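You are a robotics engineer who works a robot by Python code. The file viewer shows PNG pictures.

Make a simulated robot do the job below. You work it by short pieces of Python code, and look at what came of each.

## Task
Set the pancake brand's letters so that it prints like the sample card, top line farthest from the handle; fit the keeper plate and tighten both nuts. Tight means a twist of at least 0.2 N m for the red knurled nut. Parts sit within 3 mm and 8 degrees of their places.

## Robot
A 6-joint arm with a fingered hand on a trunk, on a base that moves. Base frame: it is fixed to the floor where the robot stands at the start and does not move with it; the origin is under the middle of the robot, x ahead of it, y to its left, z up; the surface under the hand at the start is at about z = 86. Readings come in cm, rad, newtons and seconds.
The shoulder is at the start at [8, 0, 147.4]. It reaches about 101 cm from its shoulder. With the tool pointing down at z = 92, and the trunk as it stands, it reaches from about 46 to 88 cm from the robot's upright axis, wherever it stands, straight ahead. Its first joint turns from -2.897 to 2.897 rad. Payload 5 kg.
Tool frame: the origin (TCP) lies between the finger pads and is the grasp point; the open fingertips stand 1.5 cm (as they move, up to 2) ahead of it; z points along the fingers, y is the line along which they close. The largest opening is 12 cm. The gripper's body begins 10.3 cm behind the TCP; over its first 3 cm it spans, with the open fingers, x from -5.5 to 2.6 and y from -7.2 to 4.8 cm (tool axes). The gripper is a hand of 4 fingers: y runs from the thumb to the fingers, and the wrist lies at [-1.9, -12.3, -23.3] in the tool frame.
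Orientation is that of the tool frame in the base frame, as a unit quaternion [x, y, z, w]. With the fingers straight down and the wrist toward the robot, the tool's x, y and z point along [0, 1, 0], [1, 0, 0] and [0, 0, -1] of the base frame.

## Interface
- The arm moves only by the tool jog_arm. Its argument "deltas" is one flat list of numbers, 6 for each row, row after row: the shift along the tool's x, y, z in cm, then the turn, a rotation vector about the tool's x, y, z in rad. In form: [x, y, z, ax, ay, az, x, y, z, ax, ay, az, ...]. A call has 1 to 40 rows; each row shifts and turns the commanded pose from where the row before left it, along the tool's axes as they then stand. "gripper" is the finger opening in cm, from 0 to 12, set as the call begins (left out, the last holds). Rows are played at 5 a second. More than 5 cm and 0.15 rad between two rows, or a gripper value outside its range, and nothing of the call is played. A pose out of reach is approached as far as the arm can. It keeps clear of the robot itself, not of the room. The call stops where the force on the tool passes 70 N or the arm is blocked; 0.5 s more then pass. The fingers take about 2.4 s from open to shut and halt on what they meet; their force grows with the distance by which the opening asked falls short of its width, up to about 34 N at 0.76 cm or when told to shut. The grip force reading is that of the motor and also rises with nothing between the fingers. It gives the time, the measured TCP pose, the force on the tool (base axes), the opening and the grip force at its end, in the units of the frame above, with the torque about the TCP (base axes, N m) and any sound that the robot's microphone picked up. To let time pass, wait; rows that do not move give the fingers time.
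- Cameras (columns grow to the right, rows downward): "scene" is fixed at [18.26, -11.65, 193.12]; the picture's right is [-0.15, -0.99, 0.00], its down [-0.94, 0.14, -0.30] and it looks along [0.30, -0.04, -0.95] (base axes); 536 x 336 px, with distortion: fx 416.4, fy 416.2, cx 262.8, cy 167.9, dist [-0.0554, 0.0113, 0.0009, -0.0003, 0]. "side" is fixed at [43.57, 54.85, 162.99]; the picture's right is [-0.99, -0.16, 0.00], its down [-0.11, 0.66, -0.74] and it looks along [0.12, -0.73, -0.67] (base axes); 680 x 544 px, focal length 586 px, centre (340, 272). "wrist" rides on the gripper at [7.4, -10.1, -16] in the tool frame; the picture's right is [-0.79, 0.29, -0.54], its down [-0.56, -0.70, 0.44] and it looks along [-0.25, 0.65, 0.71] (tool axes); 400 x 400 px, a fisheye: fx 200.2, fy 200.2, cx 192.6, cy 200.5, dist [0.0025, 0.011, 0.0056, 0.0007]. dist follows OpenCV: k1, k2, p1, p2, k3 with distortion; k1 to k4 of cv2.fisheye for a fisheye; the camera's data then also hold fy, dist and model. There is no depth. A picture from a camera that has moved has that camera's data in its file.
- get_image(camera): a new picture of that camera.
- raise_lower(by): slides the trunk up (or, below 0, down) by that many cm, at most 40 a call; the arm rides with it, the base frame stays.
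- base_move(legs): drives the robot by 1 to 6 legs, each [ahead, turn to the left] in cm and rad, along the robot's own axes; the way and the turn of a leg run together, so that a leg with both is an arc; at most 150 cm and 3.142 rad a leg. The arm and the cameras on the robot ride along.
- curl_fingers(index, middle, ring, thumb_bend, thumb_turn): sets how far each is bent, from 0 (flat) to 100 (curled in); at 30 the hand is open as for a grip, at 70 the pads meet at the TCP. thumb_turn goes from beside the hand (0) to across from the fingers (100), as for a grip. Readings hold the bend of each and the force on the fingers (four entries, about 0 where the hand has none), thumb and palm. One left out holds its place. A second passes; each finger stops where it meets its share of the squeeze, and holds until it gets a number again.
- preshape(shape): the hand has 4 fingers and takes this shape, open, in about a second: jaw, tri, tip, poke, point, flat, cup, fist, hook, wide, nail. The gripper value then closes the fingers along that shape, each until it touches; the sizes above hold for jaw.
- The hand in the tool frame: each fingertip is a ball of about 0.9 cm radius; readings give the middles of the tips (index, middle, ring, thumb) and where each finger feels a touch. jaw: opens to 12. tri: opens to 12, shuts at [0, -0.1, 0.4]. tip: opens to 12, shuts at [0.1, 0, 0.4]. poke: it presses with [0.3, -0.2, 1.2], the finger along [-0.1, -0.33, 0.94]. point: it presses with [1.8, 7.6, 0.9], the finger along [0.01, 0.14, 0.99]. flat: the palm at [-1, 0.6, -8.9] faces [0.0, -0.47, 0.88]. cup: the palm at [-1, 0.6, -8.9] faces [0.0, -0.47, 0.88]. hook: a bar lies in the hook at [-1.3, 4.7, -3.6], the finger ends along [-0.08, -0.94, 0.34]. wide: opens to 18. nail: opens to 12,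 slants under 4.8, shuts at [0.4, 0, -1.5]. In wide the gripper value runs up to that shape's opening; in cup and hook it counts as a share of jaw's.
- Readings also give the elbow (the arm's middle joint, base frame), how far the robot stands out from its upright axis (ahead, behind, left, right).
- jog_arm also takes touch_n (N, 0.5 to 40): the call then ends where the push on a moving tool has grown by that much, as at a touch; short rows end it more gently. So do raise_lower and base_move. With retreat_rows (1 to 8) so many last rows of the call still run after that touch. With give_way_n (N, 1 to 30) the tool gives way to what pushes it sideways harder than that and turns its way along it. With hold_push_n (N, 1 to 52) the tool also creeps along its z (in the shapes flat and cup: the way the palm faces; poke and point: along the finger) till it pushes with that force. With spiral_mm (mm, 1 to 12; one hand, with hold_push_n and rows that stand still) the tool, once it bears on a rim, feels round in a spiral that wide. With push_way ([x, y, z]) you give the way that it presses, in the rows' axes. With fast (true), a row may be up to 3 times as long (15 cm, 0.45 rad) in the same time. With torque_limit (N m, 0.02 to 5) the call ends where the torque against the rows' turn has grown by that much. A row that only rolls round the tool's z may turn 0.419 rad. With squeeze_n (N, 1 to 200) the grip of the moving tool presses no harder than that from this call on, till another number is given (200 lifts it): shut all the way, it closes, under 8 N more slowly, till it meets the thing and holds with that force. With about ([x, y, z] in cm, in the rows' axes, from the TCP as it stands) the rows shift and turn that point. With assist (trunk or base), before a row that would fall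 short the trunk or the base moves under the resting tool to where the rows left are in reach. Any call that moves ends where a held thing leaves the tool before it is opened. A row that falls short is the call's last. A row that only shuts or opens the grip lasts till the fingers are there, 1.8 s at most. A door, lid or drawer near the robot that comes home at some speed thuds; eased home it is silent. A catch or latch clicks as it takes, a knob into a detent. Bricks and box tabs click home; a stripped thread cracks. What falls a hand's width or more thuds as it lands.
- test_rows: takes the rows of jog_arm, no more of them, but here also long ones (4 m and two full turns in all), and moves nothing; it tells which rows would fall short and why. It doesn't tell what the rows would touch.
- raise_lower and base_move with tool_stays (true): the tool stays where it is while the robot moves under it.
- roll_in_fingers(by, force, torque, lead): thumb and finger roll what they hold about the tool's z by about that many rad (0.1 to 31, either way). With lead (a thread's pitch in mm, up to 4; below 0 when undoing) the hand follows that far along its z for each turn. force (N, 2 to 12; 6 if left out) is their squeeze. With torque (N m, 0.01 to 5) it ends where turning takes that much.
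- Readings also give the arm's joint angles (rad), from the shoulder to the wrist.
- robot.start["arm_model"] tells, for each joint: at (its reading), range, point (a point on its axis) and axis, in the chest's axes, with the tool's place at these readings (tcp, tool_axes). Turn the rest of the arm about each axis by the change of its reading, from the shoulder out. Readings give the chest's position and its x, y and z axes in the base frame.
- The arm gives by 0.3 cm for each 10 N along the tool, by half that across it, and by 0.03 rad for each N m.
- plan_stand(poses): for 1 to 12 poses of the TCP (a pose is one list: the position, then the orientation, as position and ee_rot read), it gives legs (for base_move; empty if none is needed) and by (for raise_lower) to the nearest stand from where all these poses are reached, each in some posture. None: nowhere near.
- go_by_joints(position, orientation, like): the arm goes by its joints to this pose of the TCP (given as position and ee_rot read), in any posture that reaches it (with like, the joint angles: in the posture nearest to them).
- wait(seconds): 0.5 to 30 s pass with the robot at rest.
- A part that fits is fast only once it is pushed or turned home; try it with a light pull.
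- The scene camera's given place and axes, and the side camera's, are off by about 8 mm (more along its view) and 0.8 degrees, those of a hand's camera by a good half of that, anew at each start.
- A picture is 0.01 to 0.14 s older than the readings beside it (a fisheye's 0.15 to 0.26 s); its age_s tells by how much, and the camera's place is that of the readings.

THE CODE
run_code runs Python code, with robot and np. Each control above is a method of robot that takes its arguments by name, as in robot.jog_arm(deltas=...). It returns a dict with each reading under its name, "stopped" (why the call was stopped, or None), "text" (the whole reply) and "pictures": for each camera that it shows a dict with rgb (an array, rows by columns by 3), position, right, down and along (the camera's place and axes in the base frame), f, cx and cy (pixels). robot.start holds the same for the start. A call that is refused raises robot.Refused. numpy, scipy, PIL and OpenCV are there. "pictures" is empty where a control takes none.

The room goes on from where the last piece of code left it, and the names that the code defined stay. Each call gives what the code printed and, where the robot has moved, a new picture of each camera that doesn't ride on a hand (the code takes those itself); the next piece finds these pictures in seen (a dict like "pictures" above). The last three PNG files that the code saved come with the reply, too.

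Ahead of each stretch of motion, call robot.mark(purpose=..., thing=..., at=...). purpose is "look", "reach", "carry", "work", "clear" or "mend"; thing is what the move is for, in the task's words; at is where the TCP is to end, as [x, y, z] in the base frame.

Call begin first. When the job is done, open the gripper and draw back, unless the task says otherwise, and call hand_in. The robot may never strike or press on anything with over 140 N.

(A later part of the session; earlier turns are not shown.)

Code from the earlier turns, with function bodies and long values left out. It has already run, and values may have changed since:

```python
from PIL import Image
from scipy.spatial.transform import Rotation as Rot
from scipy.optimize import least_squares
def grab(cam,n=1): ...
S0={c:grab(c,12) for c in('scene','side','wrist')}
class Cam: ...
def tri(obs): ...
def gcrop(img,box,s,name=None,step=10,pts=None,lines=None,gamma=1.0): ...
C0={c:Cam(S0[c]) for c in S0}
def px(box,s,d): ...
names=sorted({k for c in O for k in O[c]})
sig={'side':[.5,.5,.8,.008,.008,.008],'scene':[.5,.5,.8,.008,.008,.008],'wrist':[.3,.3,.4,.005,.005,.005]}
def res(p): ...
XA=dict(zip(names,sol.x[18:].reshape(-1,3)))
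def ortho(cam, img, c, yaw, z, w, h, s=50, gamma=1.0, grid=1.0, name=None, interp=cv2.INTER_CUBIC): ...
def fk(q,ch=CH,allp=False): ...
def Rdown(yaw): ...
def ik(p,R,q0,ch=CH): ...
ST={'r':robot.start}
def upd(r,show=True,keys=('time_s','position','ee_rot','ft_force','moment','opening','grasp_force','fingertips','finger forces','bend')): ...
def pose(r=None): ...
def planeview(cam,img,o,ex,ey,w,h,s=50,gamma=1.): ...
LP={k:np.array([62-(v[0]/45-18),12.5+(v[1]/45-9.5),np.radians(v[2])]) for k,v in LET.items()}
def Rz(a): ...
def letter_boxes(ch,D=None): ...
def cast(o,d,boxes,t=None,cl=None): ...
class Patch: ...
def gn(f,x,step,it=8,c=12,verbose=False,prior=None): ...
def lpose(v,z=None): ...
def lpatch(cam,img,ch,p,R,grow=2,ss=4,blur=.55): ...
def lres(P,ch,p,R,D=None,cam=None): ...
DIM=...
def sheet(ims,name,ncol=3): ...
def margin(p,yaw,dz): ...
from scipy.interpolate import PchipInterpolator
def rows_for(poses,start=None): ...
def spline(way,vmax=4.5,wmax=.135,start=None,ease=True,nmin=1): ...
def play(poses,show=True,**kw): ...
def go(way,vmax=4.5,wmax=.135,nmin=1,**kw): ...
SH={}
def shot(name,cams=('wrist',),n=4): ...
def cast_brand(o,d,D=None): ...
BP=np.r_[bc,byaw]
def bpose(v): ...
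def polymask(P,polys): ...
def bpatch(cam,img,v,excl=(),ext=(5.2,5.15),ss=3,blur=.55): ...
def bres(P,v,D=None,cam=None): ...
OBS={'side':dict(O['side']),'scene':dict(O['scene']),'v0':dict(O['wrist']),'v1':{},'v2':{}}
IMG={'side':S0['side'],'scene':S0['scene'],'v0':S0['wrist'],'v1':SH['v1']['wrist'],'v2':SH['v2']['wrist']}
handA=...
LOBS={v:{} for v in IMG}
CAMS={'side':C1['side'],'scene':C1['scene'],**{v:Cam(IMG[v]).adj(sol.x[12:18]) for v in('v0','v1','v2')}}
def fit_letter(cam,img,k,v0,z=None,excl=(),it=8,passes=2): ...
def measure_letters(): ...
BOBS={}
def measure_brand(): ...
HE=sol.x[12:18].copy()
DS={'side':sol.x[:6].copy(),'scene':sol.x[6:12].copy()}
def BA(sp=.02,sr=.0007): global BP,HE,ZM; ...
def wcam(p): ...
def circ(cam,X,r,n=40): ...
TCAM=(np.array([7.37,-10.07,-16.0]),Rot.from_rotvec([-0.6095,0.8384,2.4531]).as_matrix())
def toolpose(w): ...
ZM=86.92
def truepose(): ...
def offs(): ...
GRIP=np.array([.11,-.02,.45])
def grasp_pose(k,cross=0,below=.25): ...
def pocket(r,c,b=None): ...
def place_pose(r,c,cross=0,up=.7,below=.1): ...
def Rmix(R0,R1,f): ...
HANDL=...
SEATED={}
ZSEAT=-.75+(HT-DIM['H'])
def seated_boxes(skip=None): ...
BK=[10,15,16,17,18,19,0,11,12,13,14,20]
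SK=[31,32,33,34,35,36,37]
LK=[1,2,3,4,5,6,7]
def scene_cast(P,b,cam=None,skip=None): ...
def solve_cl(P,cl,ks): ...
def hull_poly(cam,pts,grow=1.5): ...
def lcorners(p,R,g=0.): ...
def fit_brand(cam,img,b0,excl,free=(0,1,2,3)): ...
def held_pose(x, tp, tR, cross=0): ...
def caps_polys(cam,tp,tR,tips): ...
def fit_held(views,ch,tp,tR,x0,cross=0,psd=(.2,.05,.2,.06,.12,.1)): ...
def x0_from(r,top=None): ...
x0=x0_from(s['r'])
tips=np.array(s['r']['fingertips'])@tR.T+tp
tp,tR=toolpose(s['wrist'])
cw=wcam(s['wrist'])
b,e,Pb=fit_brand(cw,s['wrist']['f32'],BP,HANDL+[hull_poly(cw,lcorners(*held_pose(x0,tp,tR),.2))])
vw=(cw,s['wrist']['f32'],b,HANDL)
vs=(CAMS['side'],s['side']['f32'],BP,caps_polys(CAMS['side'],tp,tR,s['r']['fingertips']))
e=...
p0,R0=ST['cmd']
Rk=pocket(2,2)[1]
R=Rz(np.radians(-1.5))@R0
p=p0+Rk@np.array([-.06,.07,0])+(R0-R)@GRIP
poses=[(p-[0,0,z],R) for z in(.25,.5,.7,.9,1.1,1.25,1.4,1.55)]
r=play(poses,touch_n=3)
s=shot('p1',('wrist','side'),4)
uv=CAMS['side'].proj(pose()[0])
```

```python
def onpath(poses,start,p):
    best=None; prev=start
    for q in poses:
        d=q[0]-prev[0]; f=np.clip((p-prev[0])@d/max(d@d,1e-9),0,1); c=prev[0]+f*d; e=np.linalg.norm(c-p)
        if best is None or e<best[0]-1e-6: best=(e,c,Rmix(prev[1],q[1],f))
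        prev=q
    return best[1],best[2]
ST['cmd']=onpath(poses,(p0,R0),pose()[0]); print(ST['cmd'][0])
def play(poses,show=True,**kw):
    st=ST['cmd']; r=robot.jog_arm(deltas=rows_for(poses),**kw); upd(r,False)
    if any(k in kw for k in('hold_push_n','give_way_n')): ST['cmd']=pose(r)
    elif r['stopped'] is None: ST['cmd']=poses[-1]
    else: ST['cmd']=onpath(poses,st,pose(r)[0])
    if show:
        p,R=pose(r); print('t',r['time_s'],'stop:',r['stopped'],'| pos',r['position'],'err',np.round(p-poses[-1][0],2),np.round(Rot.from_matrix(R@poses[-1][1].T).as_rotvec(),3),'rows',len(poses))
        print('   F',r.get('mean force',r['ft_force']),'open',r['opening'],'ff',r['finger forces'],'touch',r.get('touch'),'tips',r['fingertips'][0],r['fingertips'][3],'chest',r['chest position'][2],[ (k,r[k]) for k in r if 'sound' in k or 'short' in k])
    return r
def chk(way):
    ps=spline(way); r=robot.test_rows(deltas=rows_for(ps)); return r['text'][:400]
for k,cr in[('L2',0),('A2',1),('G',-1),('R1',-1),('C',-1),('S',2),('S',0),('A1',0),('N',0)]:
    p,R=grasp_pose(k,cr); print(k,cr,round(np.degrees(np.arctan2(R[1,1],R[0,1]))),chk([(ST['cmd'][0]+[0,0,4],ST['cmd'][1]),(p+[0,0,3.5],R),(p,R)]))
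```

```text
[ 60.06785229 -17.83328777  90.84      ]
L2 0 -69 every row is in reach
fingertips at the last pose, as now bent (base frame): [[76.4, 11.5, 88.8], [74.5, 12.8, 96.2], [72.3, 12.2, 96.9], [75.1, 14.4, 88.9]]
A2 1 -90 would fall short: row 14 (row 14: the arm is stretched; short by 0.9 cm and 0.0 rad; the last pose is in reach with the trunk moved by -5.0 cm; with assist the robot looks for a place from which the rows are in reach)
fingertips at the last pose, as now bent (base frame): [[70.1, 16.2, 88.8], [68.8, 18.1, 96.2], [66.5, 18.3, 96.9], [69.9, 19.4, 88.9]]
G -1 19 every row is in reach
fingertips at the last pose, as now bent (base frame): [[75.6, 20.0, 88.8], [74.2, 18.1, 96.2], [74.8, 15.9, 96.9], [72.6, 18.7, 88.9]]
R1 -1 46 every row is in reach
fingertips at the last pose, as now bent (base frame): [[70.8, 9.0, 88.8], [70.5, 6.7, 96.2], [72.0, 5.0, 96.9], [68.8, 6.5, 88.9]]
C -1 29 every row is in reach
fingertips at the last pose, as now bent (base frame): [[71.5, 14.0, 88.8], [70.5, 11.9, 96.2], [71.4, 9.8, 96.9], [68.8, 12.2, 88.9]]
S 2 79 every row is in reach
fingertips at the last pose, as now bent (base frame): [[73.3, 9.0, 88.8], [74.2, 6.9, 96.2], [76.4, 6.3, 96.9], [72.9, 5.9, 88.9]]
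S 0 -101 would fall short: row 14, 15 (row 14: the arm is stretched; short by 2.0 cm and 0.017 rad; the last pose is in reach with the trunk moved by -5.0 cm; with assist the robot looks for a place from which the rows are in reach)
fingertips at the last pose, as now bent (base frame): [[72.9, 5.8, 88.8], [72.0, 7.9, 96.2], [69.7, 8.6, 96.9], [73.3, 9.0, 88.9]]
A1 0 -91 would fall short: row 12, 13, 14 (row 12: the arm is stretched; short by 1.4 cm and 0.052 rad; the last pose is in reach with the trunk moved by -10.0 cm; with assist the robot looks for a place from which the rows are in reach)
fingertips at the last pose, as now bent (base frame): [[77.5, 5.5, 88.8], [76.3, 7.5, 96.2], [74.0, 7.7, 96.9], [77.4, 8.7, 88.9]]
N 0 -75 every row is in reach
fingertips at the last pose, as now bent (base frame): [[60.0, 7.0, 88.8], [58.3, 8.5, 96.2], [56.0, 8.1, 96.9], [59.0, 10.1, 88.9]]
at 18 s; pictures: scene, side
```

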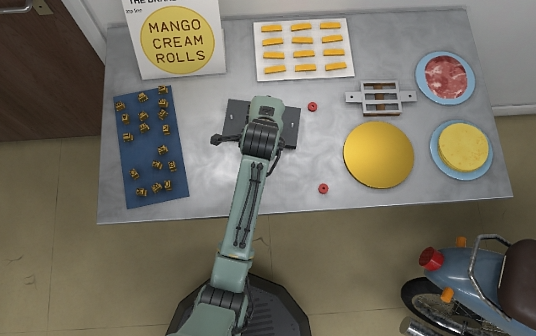

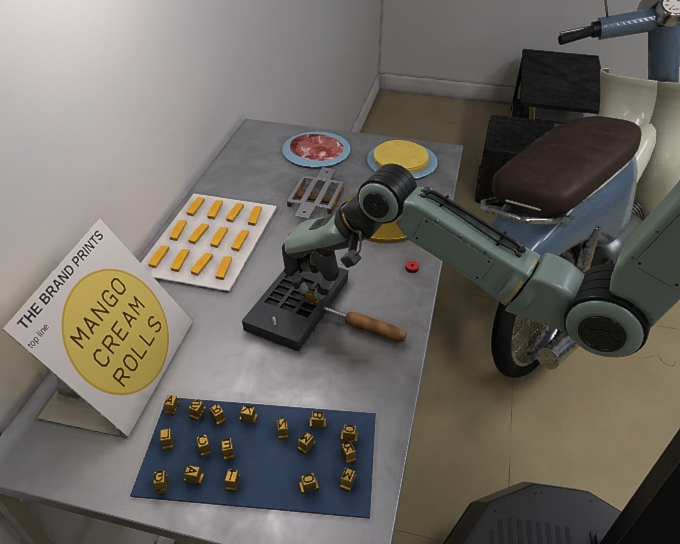

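```python
CMDS={'g1b':(np.array([59.750,16.918,89.397]),Rdown(LP['L1'][2])),'h1c':(np.array([59.987,-17.871,92.176]),Rdown(BP[3])),'v0':(np.array([49.72,-55.59,117.09]),Rdown(0))}
def basecam(v):
    c=Cam(IMG[v])
    if v in CMDS:   # mean of commanded pose, TCP reading and the camera's stated place
        tp,tR=toolpose(IMG[v]); pr,Rr=pose(SH[v]['r']); pc,Rc=CMDS[v]
        p=(2*pc+tp+pr)/4; R=Rmix(tR,Rc,.4); c.pos=p+R@TCAM[0]; c.R=R@TCAM[1]
    return c
def BA(loose=('v1','v2')):
    global HE,ZM,BP
    wv=[v for v in IMG if v not in('side','scene')]; lk=list(LP); base={v:basecam(v) for v in wv}
    def unpack(p):
        i=0
        def take(n):
            nonlocal i; i+=n; return p[i-n:i]
        he=take(6);ds={'side':take(6),'scene':take(6)};dw={v:take(6) for v in wv};X=dict(zip(names,take(3*len(names)).reshape(-1,3)));L=dict(zip(lk,take(2*len(lk)).reshape(-1,2)));zm=take(1)[0];b=take(4)
        cs={c:C0[c].adj(ds[c]) for c in ds}; cs.update({v:base[v].adj(dw[v]).adj(he) for v in wv})
        return he,ds,dw,X,L,zm,b,cs
    def f(p):
        he,ds,dw,X,L,zm,b,cs=unpack(p); r=[he/np.array(sig['wrist'])]+[ds[c]/np.array(sig[c]) for c in ds]+[dw[v]/(np.r_[[.35]*3,[.01]*3] if v in loose else np.r_[[.06]*3,[.002]*3]) for v in wv]
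        for v in IMG:
            if OBS.get(v): ks=list(OBS[v]); r.append(((cs[v].proj(np.array([X[k] for k in ks]))-np.array([OBS[v][k] for k in ks]))/.4).ravel())
            if LOBS.get(v): ks=list(LOBS[v]); r.append(((cs[v].proj(np.array([[*L[k],zm+1.5] for k in ks]))-np.array([LOBS[v][k][0] for k in ks]))/(.25 if v=='scene' else .15)).ravel())
            if v in BOBS: pp,R=bpose(b); r.append(((cs[v].proj(BOBS[v][0]@R.T+pp)-BOBS[v][1])/.15).ravel())
        for grp in (['bFL','bFR','bNR','bNL'],['mFL','mFR','mNL','mNR'],['n1','n2'],['kL','kR'],['tFL','tFR','tNL','tNR'],['sL','sR'],['cBL','cBR']):
            z=np.array([X[k][2] for k in grp]); r.append((z-z.mean())/.03)
        r.append([(X['mFL'][2]+.35-zm)/.15,(X['bFL'][2]-b[2])/.03]); r.append(np.ravel([(L[k]-LP[k][:2])/3 for k in lk]))
        for v,i,uv in TIPOBS: r.append((Cam0.adj(he).proj(np.array(SH[v]['r']['fingertips'][i]))-uv)/.7)
        return np.concatenate(r)
    p0=np.r_[HE,DS['side'],DS['scene'],np.zeros(6*len(wv)),np.ravel([XA[k] for k in names]),np.ravel([LP[k][:2] for k in lk]),ZM,BP]
    s=least_squares(f,p0,loss='soft_l1',x_scale='jac',max_nfev=40); he,ds,dw,X,L,zm,b,cs=unpack(s.x)
    HE=he.copy();DS.update(ds);XA.update(X);ZM=zm;BP=b.copy();CAMS.update(cs)
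    for k in lk: LP[k][:2]=L[k]
    cov=np.linalg.inv(s.jac.T@s.jac)
    print('cost',round(s.cost,1),'HE',np.round(he,4),'sd',np.round(np.sqrt(np.diag(cov))[:6],4),'ZM',round(zm,3),'BP',np.round(b,3))
    print({v:np.round(dw[v],3).tolist() for v in wv})
Cam0=Cam(S0['wrist']); Cam0.pos=TCAM[0].copy(); Cam0.R=TCAM[1].copy()
TIPOBS=[('v0',0,np.array([201.5,194.2])),('v2',0,np.array([196.0,225.8]))]
def add_view(v,letters=(),brand=None):
    IMG[v]=SH[v]['wrist']; c=CAMS[v]=wcam(IMG[v]); LOBS[v]={}
    for k in letters:
        x,e,P=fit_letter(c,IMG[v]['f32'],k,LP[k],excl=HANDL); LOBS[v][k]=(c.proj(np.array([x[0],x[1],ZM+1.5])),x[2],e,x)
    if brand is not None:
        p,R=bpose(brand); loc=np.array([[-3.6,3.2,0],[-3.6,-3.2,0],[0,3.2,0],[-1.8,-3.2,0]]); BOBS[v]=(loc,c.proj(loc@R.T+p))
add_view('g1b',['T','E','A2','C','G','L2','K','R1']); add_view('h1c',[],b)
old={k:LP[k].copy() for k in LP}; BA(); ZTOP=ZM+DIM['H']
x,e,P=fit_letter(CAMS['v2'],IMG['v2']['f32'],'A1',LP['A1']); LP['A1']=x; print(x,e)
print({k:np.round(LP[k]-old[k],2)[:2].tolist() for k in LP}, ZTOP)
```

```text
cost 31.0 HE [ 0.0441 -0.2622  0.0169 -0.0038 -0.0033 -0.0043] sd [0.0824 0.0946 0.1933 0.0028 0.0021 0.0026] ZM 87.038 BP [ 63.044 -18.561  88.785  -0.289]
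{'v0': [0.007, 0.005, 0.005, -0.0, 0.0, -0.001], 'v1': [0.097, -0.137, 0.115, -0.002, -0.004, -0.002], 'v2': [0.146, 0.018, 0.05, -0.0, -0.001, -0.001], 'g1b': [-0.007, 0.007, -0.002, -0.001, -0.0, 0.001], 'h1c': [0.003, -0.001, -0.012, 0.0, 0.0, -0.0]}
[77.19707931  7.30955106 -1.57880431] 28.925260663915108
{'A1': [-0.28, 0.23], 'S': [-0.05, 0.09], 'R1': [-0.05, 0.09], 'K': [-0.04, 0.1], 'N': [-0.04, 0.11], 'B': [-0.04, 0.11], 'O1': [-0.03, 0.12], 'R2': [-0.03, 0.12], 'M1': [-0.03, 0.11], 'M2': [-0.02, 0.11], 'O2': [-0.03, 0.11], 'L1': [-0.03, 0.1], 'T': [-0.04, 0.1], 'A2': [-0.03, 0.09], 'G': [-0.05, 0.09], 'L2': [-0.05, 0.09], 'C': [-0.04, 0.1], 'E': [-0.05, 0.1]} 89.11785473681348
at 18 s; pictures: none, as the robot has not moved
```

```python
def measure_place(name,ch,rc,cross=0,top=.4,hand=None,side=False,save=True):
    s=SH[name]; hand=hand or (HANDL if not cross else HANDC); tp,tR=toolpose(s['wrist']); cw=wcam(s['wrist']); x0=x0_from(s['r'],top)
    b,e,Pb=fit_brand(cw,s['wrist']['f32'],BP,hand+[hull_poly(cw,lcorners(*held_pose(x0,tp,tR,cross),.2))]); print('brand d',np.round(b-BP,3),round(e,1))
    V=[(cw,s['wrist']['f32'],b,hand)]
    x,e,sd,Ps=fit_held(V,ch,tp,tR,x0,cross); pl,Rl=held_pose(x,tp,tR,cross); pk,Rk=pocket(*rc,b)
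    d=Rk.T@(pl-pk); a=Rot.from_matrix(Rk.T@Rl).as_rotvec()
    print('in hand',np.round(x,3),round(e,1),'foot-pocket',np.round(d,3),'deg',np.round(np.degrees(a),1))
    if save:
        E=[]
        for z,l in((DIM['H'],DIM['l']/2),(DIM['hf'],1.2)):
            E.append(cw.proj(np.array([[-.7,-l,z],[.7,-l,z],[.7,l,z],[-.7,l,z],[-.7,-l,z]])@Rl.T+pl))
        for rr in range(3):
            for cc in range(5):
                q,_=pocket(rr,cc,b); E.append(cw.proj(np.array([[-.75,-1.25,0],[.75,-1.25,0],[.75,1.25,0],[-.75,1.25,0],[-.75,-1.25,0]])@Rk.T+q))
        a1=gcrop(s['wrist']['f32'],(145,205,225,285),9,gamma=.6,step=0); a2=gcrop(s['wrist']['f32'],(145,205,225,285),9,gamma=.6,step=0,lines=E)
        Image.fromarray(np.hstack([a1,a2])).save('a.png')
    return d,a,x,b
measure_place('h1c','L',(2,2),save=False)
measure_place('p1','L',(2,2))
```

```text
brand d [-0.042 -0.022  0.134 -0.003] 6.9
in hand [ 0.072  0.07   0.336  0.065  0.042 -0.078] 11.2 foot-pocket [ 0.057 -0.018  1.029] deg [-3.6  2.6  4.4]
brand d [-0.121 -0.077  0.003 -0.005] 6.3
in hand [ 0.098  0.098  0.381  0.032 -0.013 -0.033] 7.0 foot-pocket [ 0.066  0.253 -0.377] deg [-1.7 -0.4  0.8]
at 18 s; pictures: a.png
```

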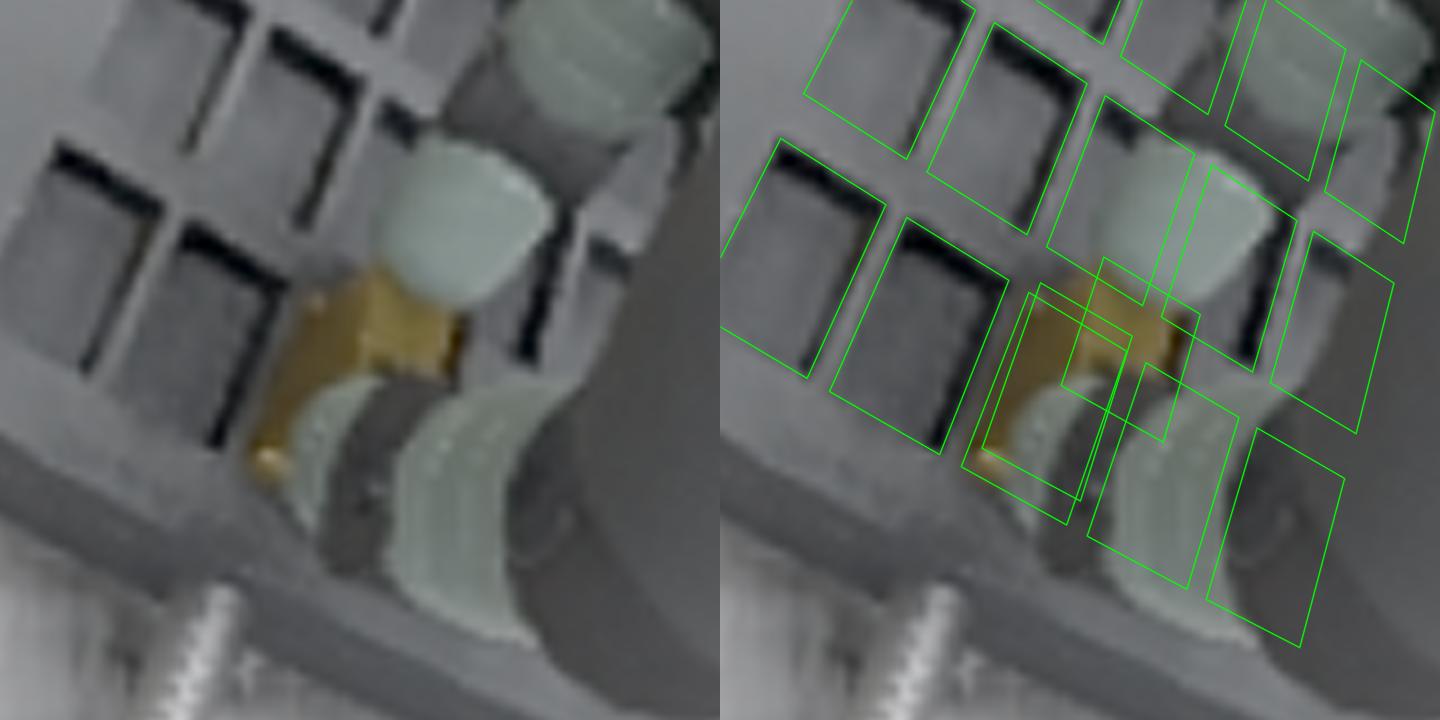

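```python
robot.mark(purpose='clear',thing='letter L',at=list(ST['cmd'][0]))
r=play([ST['cmd']],gripper=3.0)
s=shot('r1',('wrist','side'),4); cw=wcam(s['wrist']); tp,tR=toolpose(s['wrist'])
b,e,Pb=fit_brand(cw,s['wrist']['f32'],BP,[handA,hull_poly(cw,lcorners(*held_pose(x0,tp,tR),.2))]); print(np.round(b-BP,3))
def fit_seated(views,ch,rc,z0=None,free=(0,1,2,5)):
    Ps=[]
    def ps(x,b):
        pk,Rk=pocket(*rc,b); return pk+Rk@x[:3],Rk@Rot.from_rotvec(x[3:]).as_matrix()
    xx=np.array([0,0,ZSEAT,0,0,0.]); free=list(free)
    for cam,img,b,excl in views:
        poly=hull_poly(cam,lcorners(*ps(xx,b)),2); P=Patch(cam,img,np.r_[poly.min(0)-3,poly.max(0)+4],5,.55); P.mask=polymask(P,[poly])
        for q in excl: P.mask&=~polymask(P,[q])
        P.bg=scene_cast(P,b,skip=rc); P.b=b; Ps.append(P)
    LB=letter_boxes(ch)
    def f(y):
        x=xx.copy(); x[free]=y; out=[]
        for P in Ps:
            o,d=P.rays(*ps(x,P.b)); t,cl=cast(o,d,LB,P.bg[0].copy(),P.bg[1].copy()); out.append(solve_cl(P,cl,BK+SK+LK))
        return np.concatenate(out)
    y,e,sd=gn(f,xx[free],np.array([.03]*3+[.025]*3)[free],it=10,c=8); x=xx.copy(); x[free]=y; return x,e,Ps
vw=(cw,s['wrist']['f32'],b,[handA]); vs=(CAMS['side'],s['side']['f32'],BP,caps_polys(CAMS['side'],tp,tR,s['r']['fingertips']))
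x,e,Ps=fit_seated([vw,vs],'L',(2,2)); print(np.round(x,3),e); sheet([P.show(10) for P in Ps],'b.png',1)
Image.fromarray(np.hstack([gcrop(SH[n]['wrist']['f32'],(150,210,220,275),11,gamma=.6) for n in('p1','r1')])).save('a.png')
```

```text
t 19.1 stop: None | pos [60.11, -17.7, 90.79] err [ 0.04  0.13 -0.05] [ 0.003 -0.     0.003] rows 1
   F [-0.13, 0.11, 0.55] open 3.15 ff [0.1, 0.0, 0.0, 0.1, 0.0, 0.1] touch None tips [0.13, 2.43, 0.47] [-0.03, -2.55, 0.26] chest 147.36 []
[-0.101 -0.085 -0.014 -0.005]
[ 0.061 -0.004 -0.458  0.     0.     0.016] 6.918649259282769
at 19 s; pictures: scene, side, b.png, a.png
```

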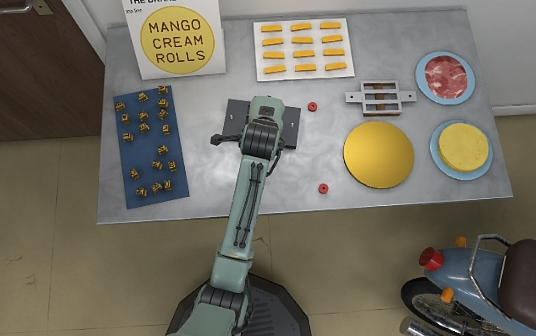

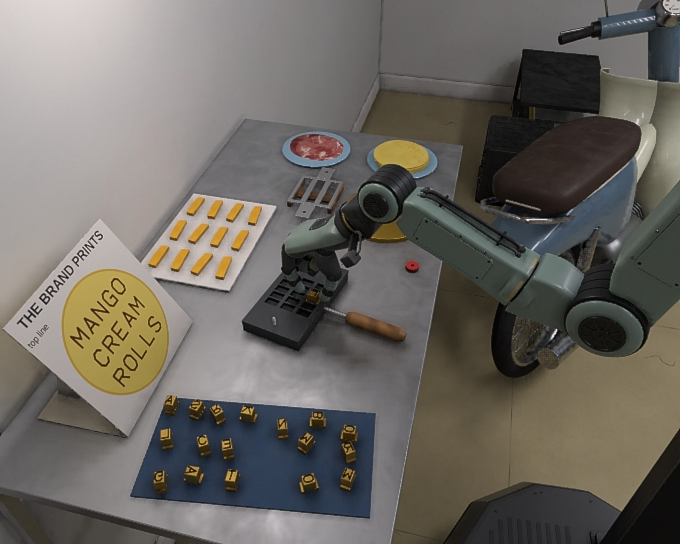

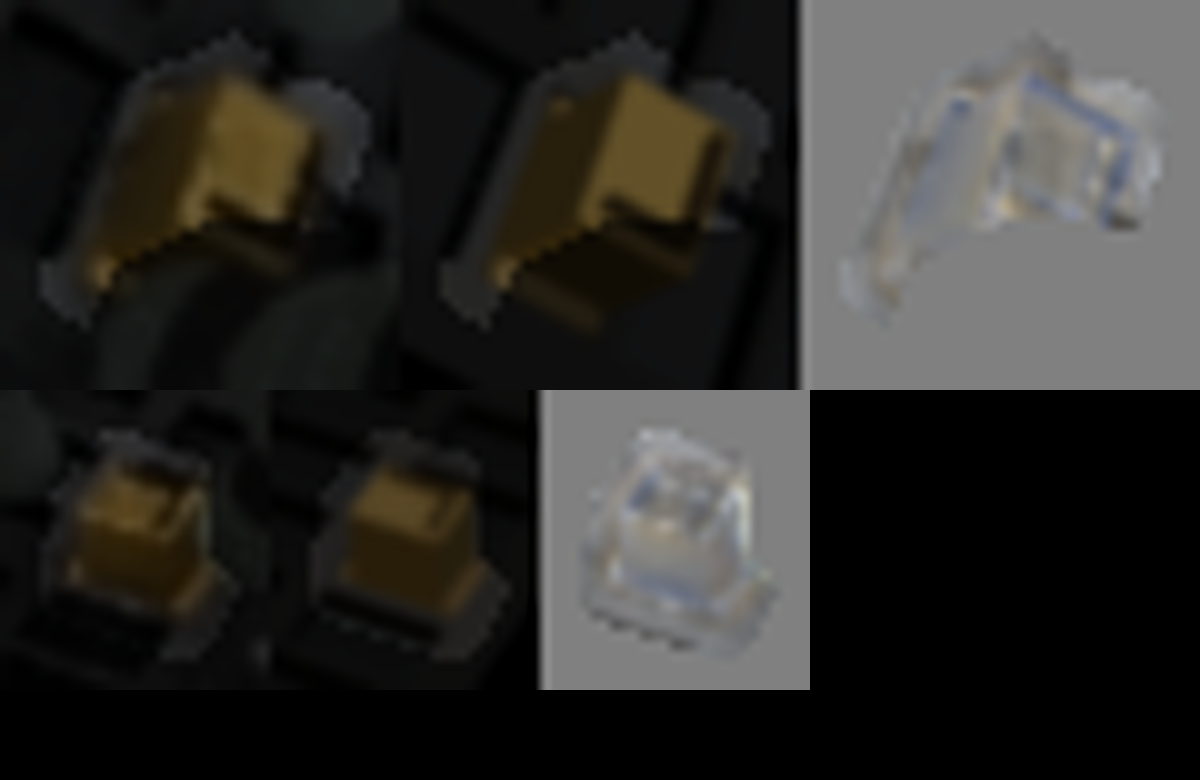

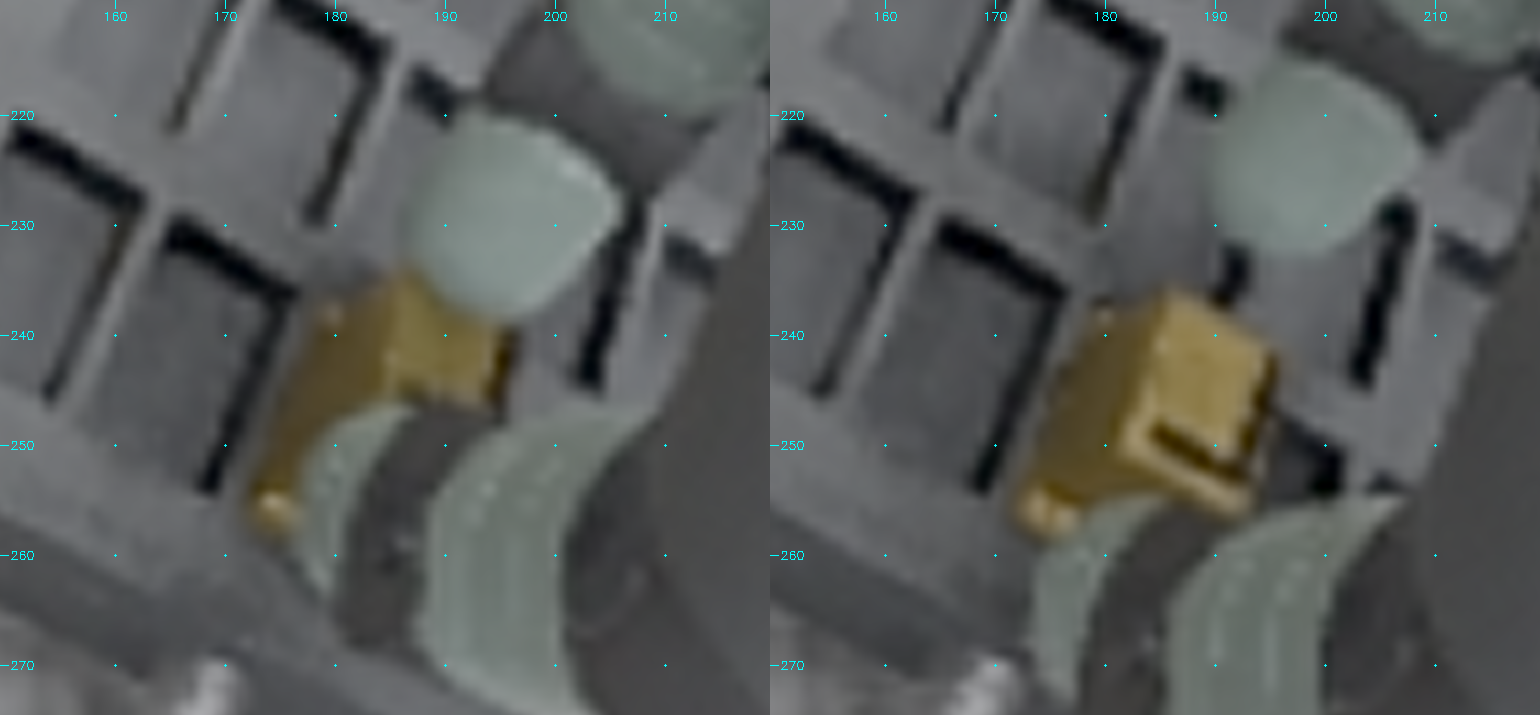

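```python
SEATED[(2,2)]='L'; ZSEAT=-.44
GRIP=np.array([.1,.1,0.03])  # the letter's top centre in the tool frame
def grasp_pose(k,cross=0,dz=0.):
    R=Rdown(LP[k][2]+cross*np.pi/2); return np.array([LP[k][0],LP[k][1],ZTOP+dz])-R@GRIP,R
def place_pose(rc,cross=0,up=0.,dz=0.):
    p,_=pocket(*rc); R=Rdown(BP[3]+cross*np.pi/2); return p+[0,0,ZSEAT+DIM['H']+up+dz]-R@GRIP,R
def yaw_of(R): return np.arctan2(R[1,1],R[0,1])
def arc(p1,R1,zc,v0=2.2,v1=2.2,dyaw=None,vmax=4.5,wmax=.14,tail=2,f0=.0,f1=1.):
    # rise straight by v0, cross at height zc, come down straight over the last v1
    p0,R0=ST['cmd']; dy=(yaw_of(R1)-yaw_of(R0)+np.pi)%(2*np.pi)-np.pi if dyaw is None else dyaw
    tilt=Rot.from_matrix(R0.T@Rz(-dy)@R1).as_rotvec(); d=p1-p0; d[2]=0
    a=p0+[0,0,v0]; b=p1+[0,0,v1]
    W_=[np.r_[p0,0]]+([np.r_[a,0]] if v0>0 else [])+[np.r_[p0[:2]+d[:2]*.12,zc,.12],np.r_[p0[:2]+d[:2]*.88,zc,.88]]+([np.r_[b,1]] if v1>0 else [])+[np.r_[p1,1]]
    Y=np.array(W_); L=lambda Z:np.maximum(np.linalg.norm(np.diff(Z[:,:3],axis=0),axis=1)/vmax,np.abs(np.diff(Z[:,3])*dy)/wmax)
    u=np.r_[0,np.cumsum(np.maximum(L(Y),1e-3))]; f=PchipInterpolator(u,Y); uu=np.linspace(0,u[-1],600); Z=f(uu)
    ds=np.maximum(L(Z),np.abs(np.diff(Z[:,2]))/1.6); S=np.r_[0,np.cumsum(ds+1e-9)]
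    n=int(np.ceil(S[-1]-2.2)); wts=np.r_[.5,.9,np.ones(max(n,0)),.55,.25]; Z=f(np.interp(np.cumsum(wts)/wts.sum()*S[-1],S,uu))
    ps=[(z[:3],Rz(dy*z[3])@R0@Rot.from_rotvec(tilt*z[3]).as_matrix()) for z in Z]; ps[-1]=(p1,R1)
    return ps+[ps[-1]]*tail
def reach(k,cross=0,dz=0.,dyaw=None,opening=None,v0=2.2,**kw):
    p,R=grasp_pose(k,cross,dz); ps=arc(p,R,93.6,v0=v0,dyaw=dyaw)
    t=robot.test_rows(deltas=rows_for(ps))['text']
    if not t.startswith('every'): print(t); return None
    robot.mark(purpose='reach',thing='letter '+k[0],at=[float(v) for v in p])
    if opening: kw['gripper']=opening
    r=play(ps,**kw); return look_pick(k,cross)
def look_pick(k,cross):
    s=shot('pick'+k); tp,tR=toolpose(s['wrist']); pc,Rc=ST['cmd']; cw=wcam(s['wrist']); cw.pos=cw.pos+[0,0,pc[2]-tp[2]]; tp[2]=pc[2]
    x,e,P=fit_letter(cw,s['wrist']['f32'],k,LP[k],excl=[handA])
    q=tR.T@(np.array([x[0],x[1],ZTOP])-tp); da=(x[2]+cross*np.pi/2-yaw_of(tR)+np.pi)%(2*np.pi)-np.pi
    print('letter in tool',np.round(q,2),'yaw',round(np.degrees(da),1),'rms',round(e,1),'cam-cmd',np.round(tp-pc,2))
    gcrop(s['wrist']['f32'],(150,205,230,285),8,'a.png',gamma=.7); return q,da
reach('L2')
```

```text
t 22.5 stop: None | pos [75.89, 13.08, 89.23] err [0.32 0.04 0.08] [-0.001  0.006  0.001] rows 15
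   F [-0.4, 0.09, 0.17] open 3.18 ff [0.1, 0.1, 0.1, 0.1, 0.0, 0.1] touch None tips [0.13, 2.43, 0.47] [-0.03, -2.55, 0.26] chest 147.36 []
letter in tool [0.01 0.14 0.03] yaw 2.5 rms 11.8 cam-cmd [0.12 0.17 0.  ]
at 23 s; pictures: scene, side, a.png
```

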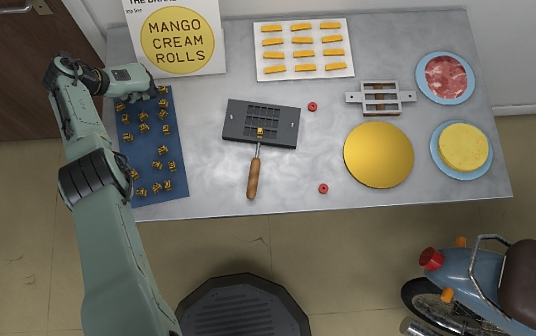

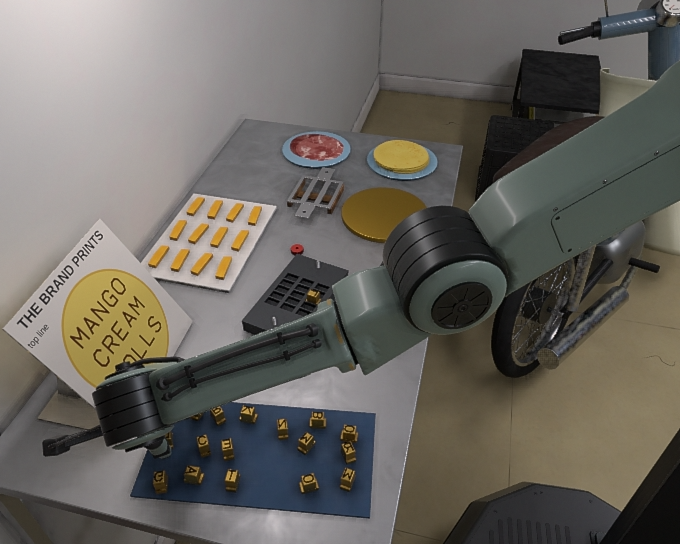

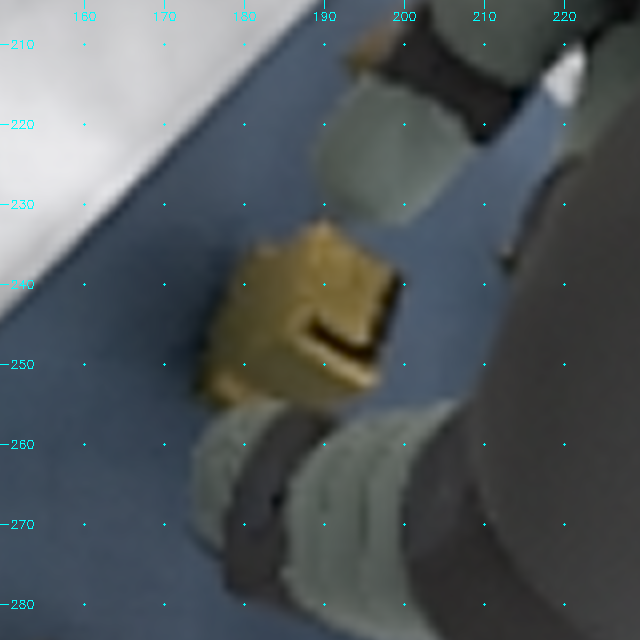

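```python
UP=1.4
def carry(k,rc,cross=0,dz=0.,dyaw=None,up=UP,sq=7):
    r=play([ST['cmd']],gripper=0,squeeze_n=sq)
    if min(r['finger forces'][0],r['finger forces'][4])<2: print('NO GRIP'); return None
    p,R=place_pose(rc,cross,up,dz); ps=arc(p,R,95.0,v0=3.0,v1=2.6,dyaw=dyaw,vmax=4.2)
    t=robot.test_rows(deltas=rows_for(ps))['text']
    if not t.startswith('every'): print(t); return None
    robot.mark(purpose='carry',thing='letter '+k[0],at=[float(v) for v in p-[0,0,up]])
    r=play(ps); shot('hov'+k,('wrist','side'))
    return look_place(k,rc,cross,dz)
def look_place(k,rc,cross=0,dz=0.):
    ST['m']=measure_place('hov'+k,k[0],rc,cross,top=GRIP[2]+dz+.05); print('cam-cmd',np.round(toolpose(SH['hov'+k]['wrist'])[0]-ST['cmd'][0],2))
carry('L2',(2,1))
```

```text
t 23.8 stop: None | pos [75.89, 13.06, 89.21] err [0.32 0.02 0.06] [-0.001  0.006  0.001] rows 1
   F [0.08, 0.26, 0.31] open 1.49 ff [5.0, 0.1, 0.0, 0.1, 4.9, 0.0] touch [[0.2, 0.88, 0.48], None, None, [0.04, -0.91, 0.35]] tips [0.21, 1.51, 0.48] [0.05, -1.7, 0.3] chest 147.36 []
t 27.8 stop: None | pos [60.47, -15.86, 91.92] err [0.1  0.13 0.07] [ 0.001 -0.002  0.003] rows 17
   F [-0.12, -0.6, -0.62] open 1.36 ff [5.8, 0.0, 0.0, 0.0, 5.7, 0.1] touch [[0.11, 0.93, 0.54], None, None, [-0.02, -0.88, 0.35]] tips [0.21, 1.51, 0.48] [0.05, -1.7, 0.3] chest 147.34 []
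brand d [ 0.038 -0.004  0.076  0.002] 6.2
in hand [ 0.155 -0.    -0.166  0.002 -0.006 -0.119] 12.3 foot-pocket [-0.184 -0.103  1.392] deg [ 0.  -0.2  6.8]
cam-cmd [0.07 0.12 0.31]
at 28 s; pictures: scene, side, a.png
```

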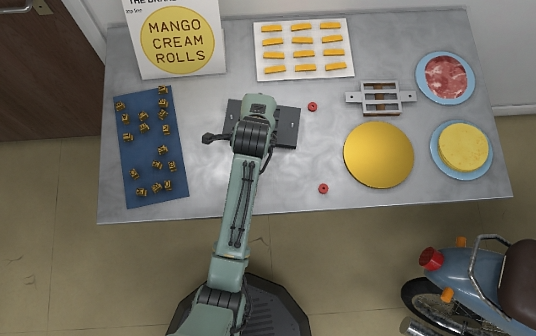

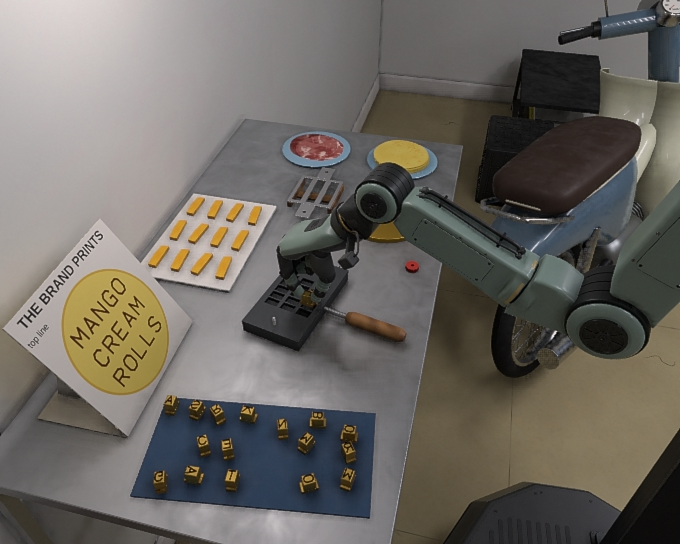

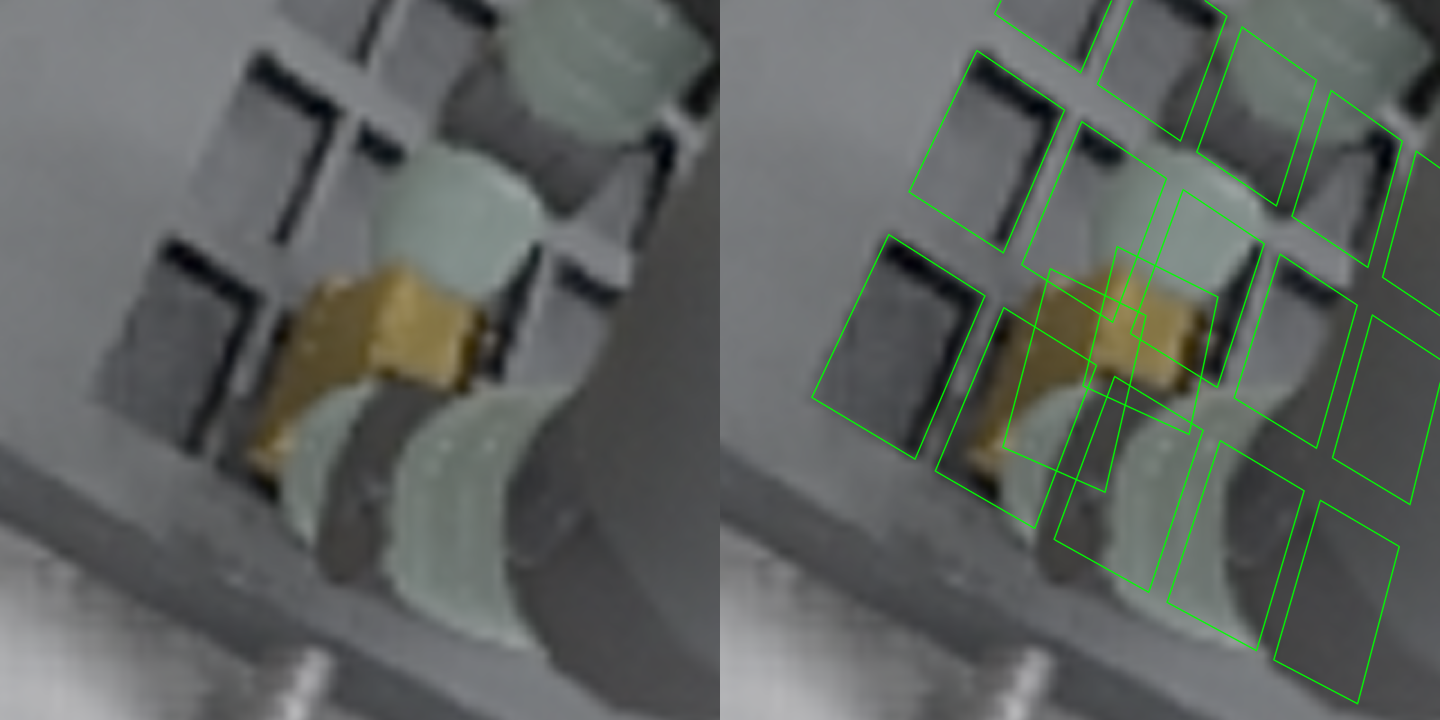

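```python
def feat(img):
    img=np.asarray(img,np.float32); y=img[...,0]*.6+img[...,1]*.4-img[...,2]
    return np.stack([y*2+40,y*2+40,img.mean(-1)*.35],-1)
def fit_held(views,ch,tp,tR,x0,cross=0,psd=(.15,.07,.15,.04,.06,.05),cc=10):
    Ps=[]
    for cam,img,b,excl in views:
        poly=hull_poly(cam,lcorners(*held_pose(x0,tp,tR,cross)),3); P=Patch(cam,feat(img),np.r_[poly.min(0)-3,poly.max(0)+4],5,.7); P.mask=polymask(P,[poly])
        for q in excl: P.mask&=~polymask(P,[q])
        P.bg=scene_cast(P,b) if b is not None else (np.full(len(P.dc),1e9,np.float32),np.zeros(len(P.dc),np.int32)); Ps.append(P)
    LB=letter_boxes(ch)
    def f(x):
        out=[]
        for P in Ps:
            o,d=P.rays(*held_pose(x,tp,tR,cross)); t,cl=cast(o,d,LB,P.bg[0].copy(),P.bg[1].copy()); out.append(solve_cl(P,cl,BK+SK+LK))
        return np.concatenate(out)
    x,e,sd=gn(f,x0,[.04]*3+[.03]*3,it=12,c=cc,prior=(np.array(x0,float),np.array(psd)/3)); ST['Ps']=Ps; return x,e,sd,Ps
ims=[]
for n,rc,top in(('h1c',(2,2),.3),('p1',(2,2),.3),('hovL2',(2,1),.08)):
    sv=dict(SEATED)
    if n!='hovL2': SEATED.clear()
    measure_place(n,'L',rc,top=top); ims.append(ST['Ps'][0].show(11)); SEATED.update(sv)
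sheet(ims,'b.png',1)
```

```text
brand d [-0.029 -0.031  0.114 -0.003] 7.0
in hand [ 0.119  0.015  0.434  0.042  0.016 -0.021] 6.0 foot-pocket [ 0.055 -0.038  0.947] deg [-2.3  1.2  1.1]
brand d [-0.123 -0.075  0.005 -0.005] 6.3
in hand [ 0.14   0.033  0.502  0.043  0.006 -0.04 ] 4.8 foot-pocket [-0.014  0.167 -0.499] deg [-2.4  0.6  1.2]
brand d [ 0.038 -0.004  0.076  0.002] 6.2
in hand [ 0.095 -0.02   0.069  0.01   0.024 -0.032] 5.7 foot-pocket [-0.185 -0.142  1.158] deg [-0.5  1.5  1.9]
at 28 s; pictures: a.png, b.png
```

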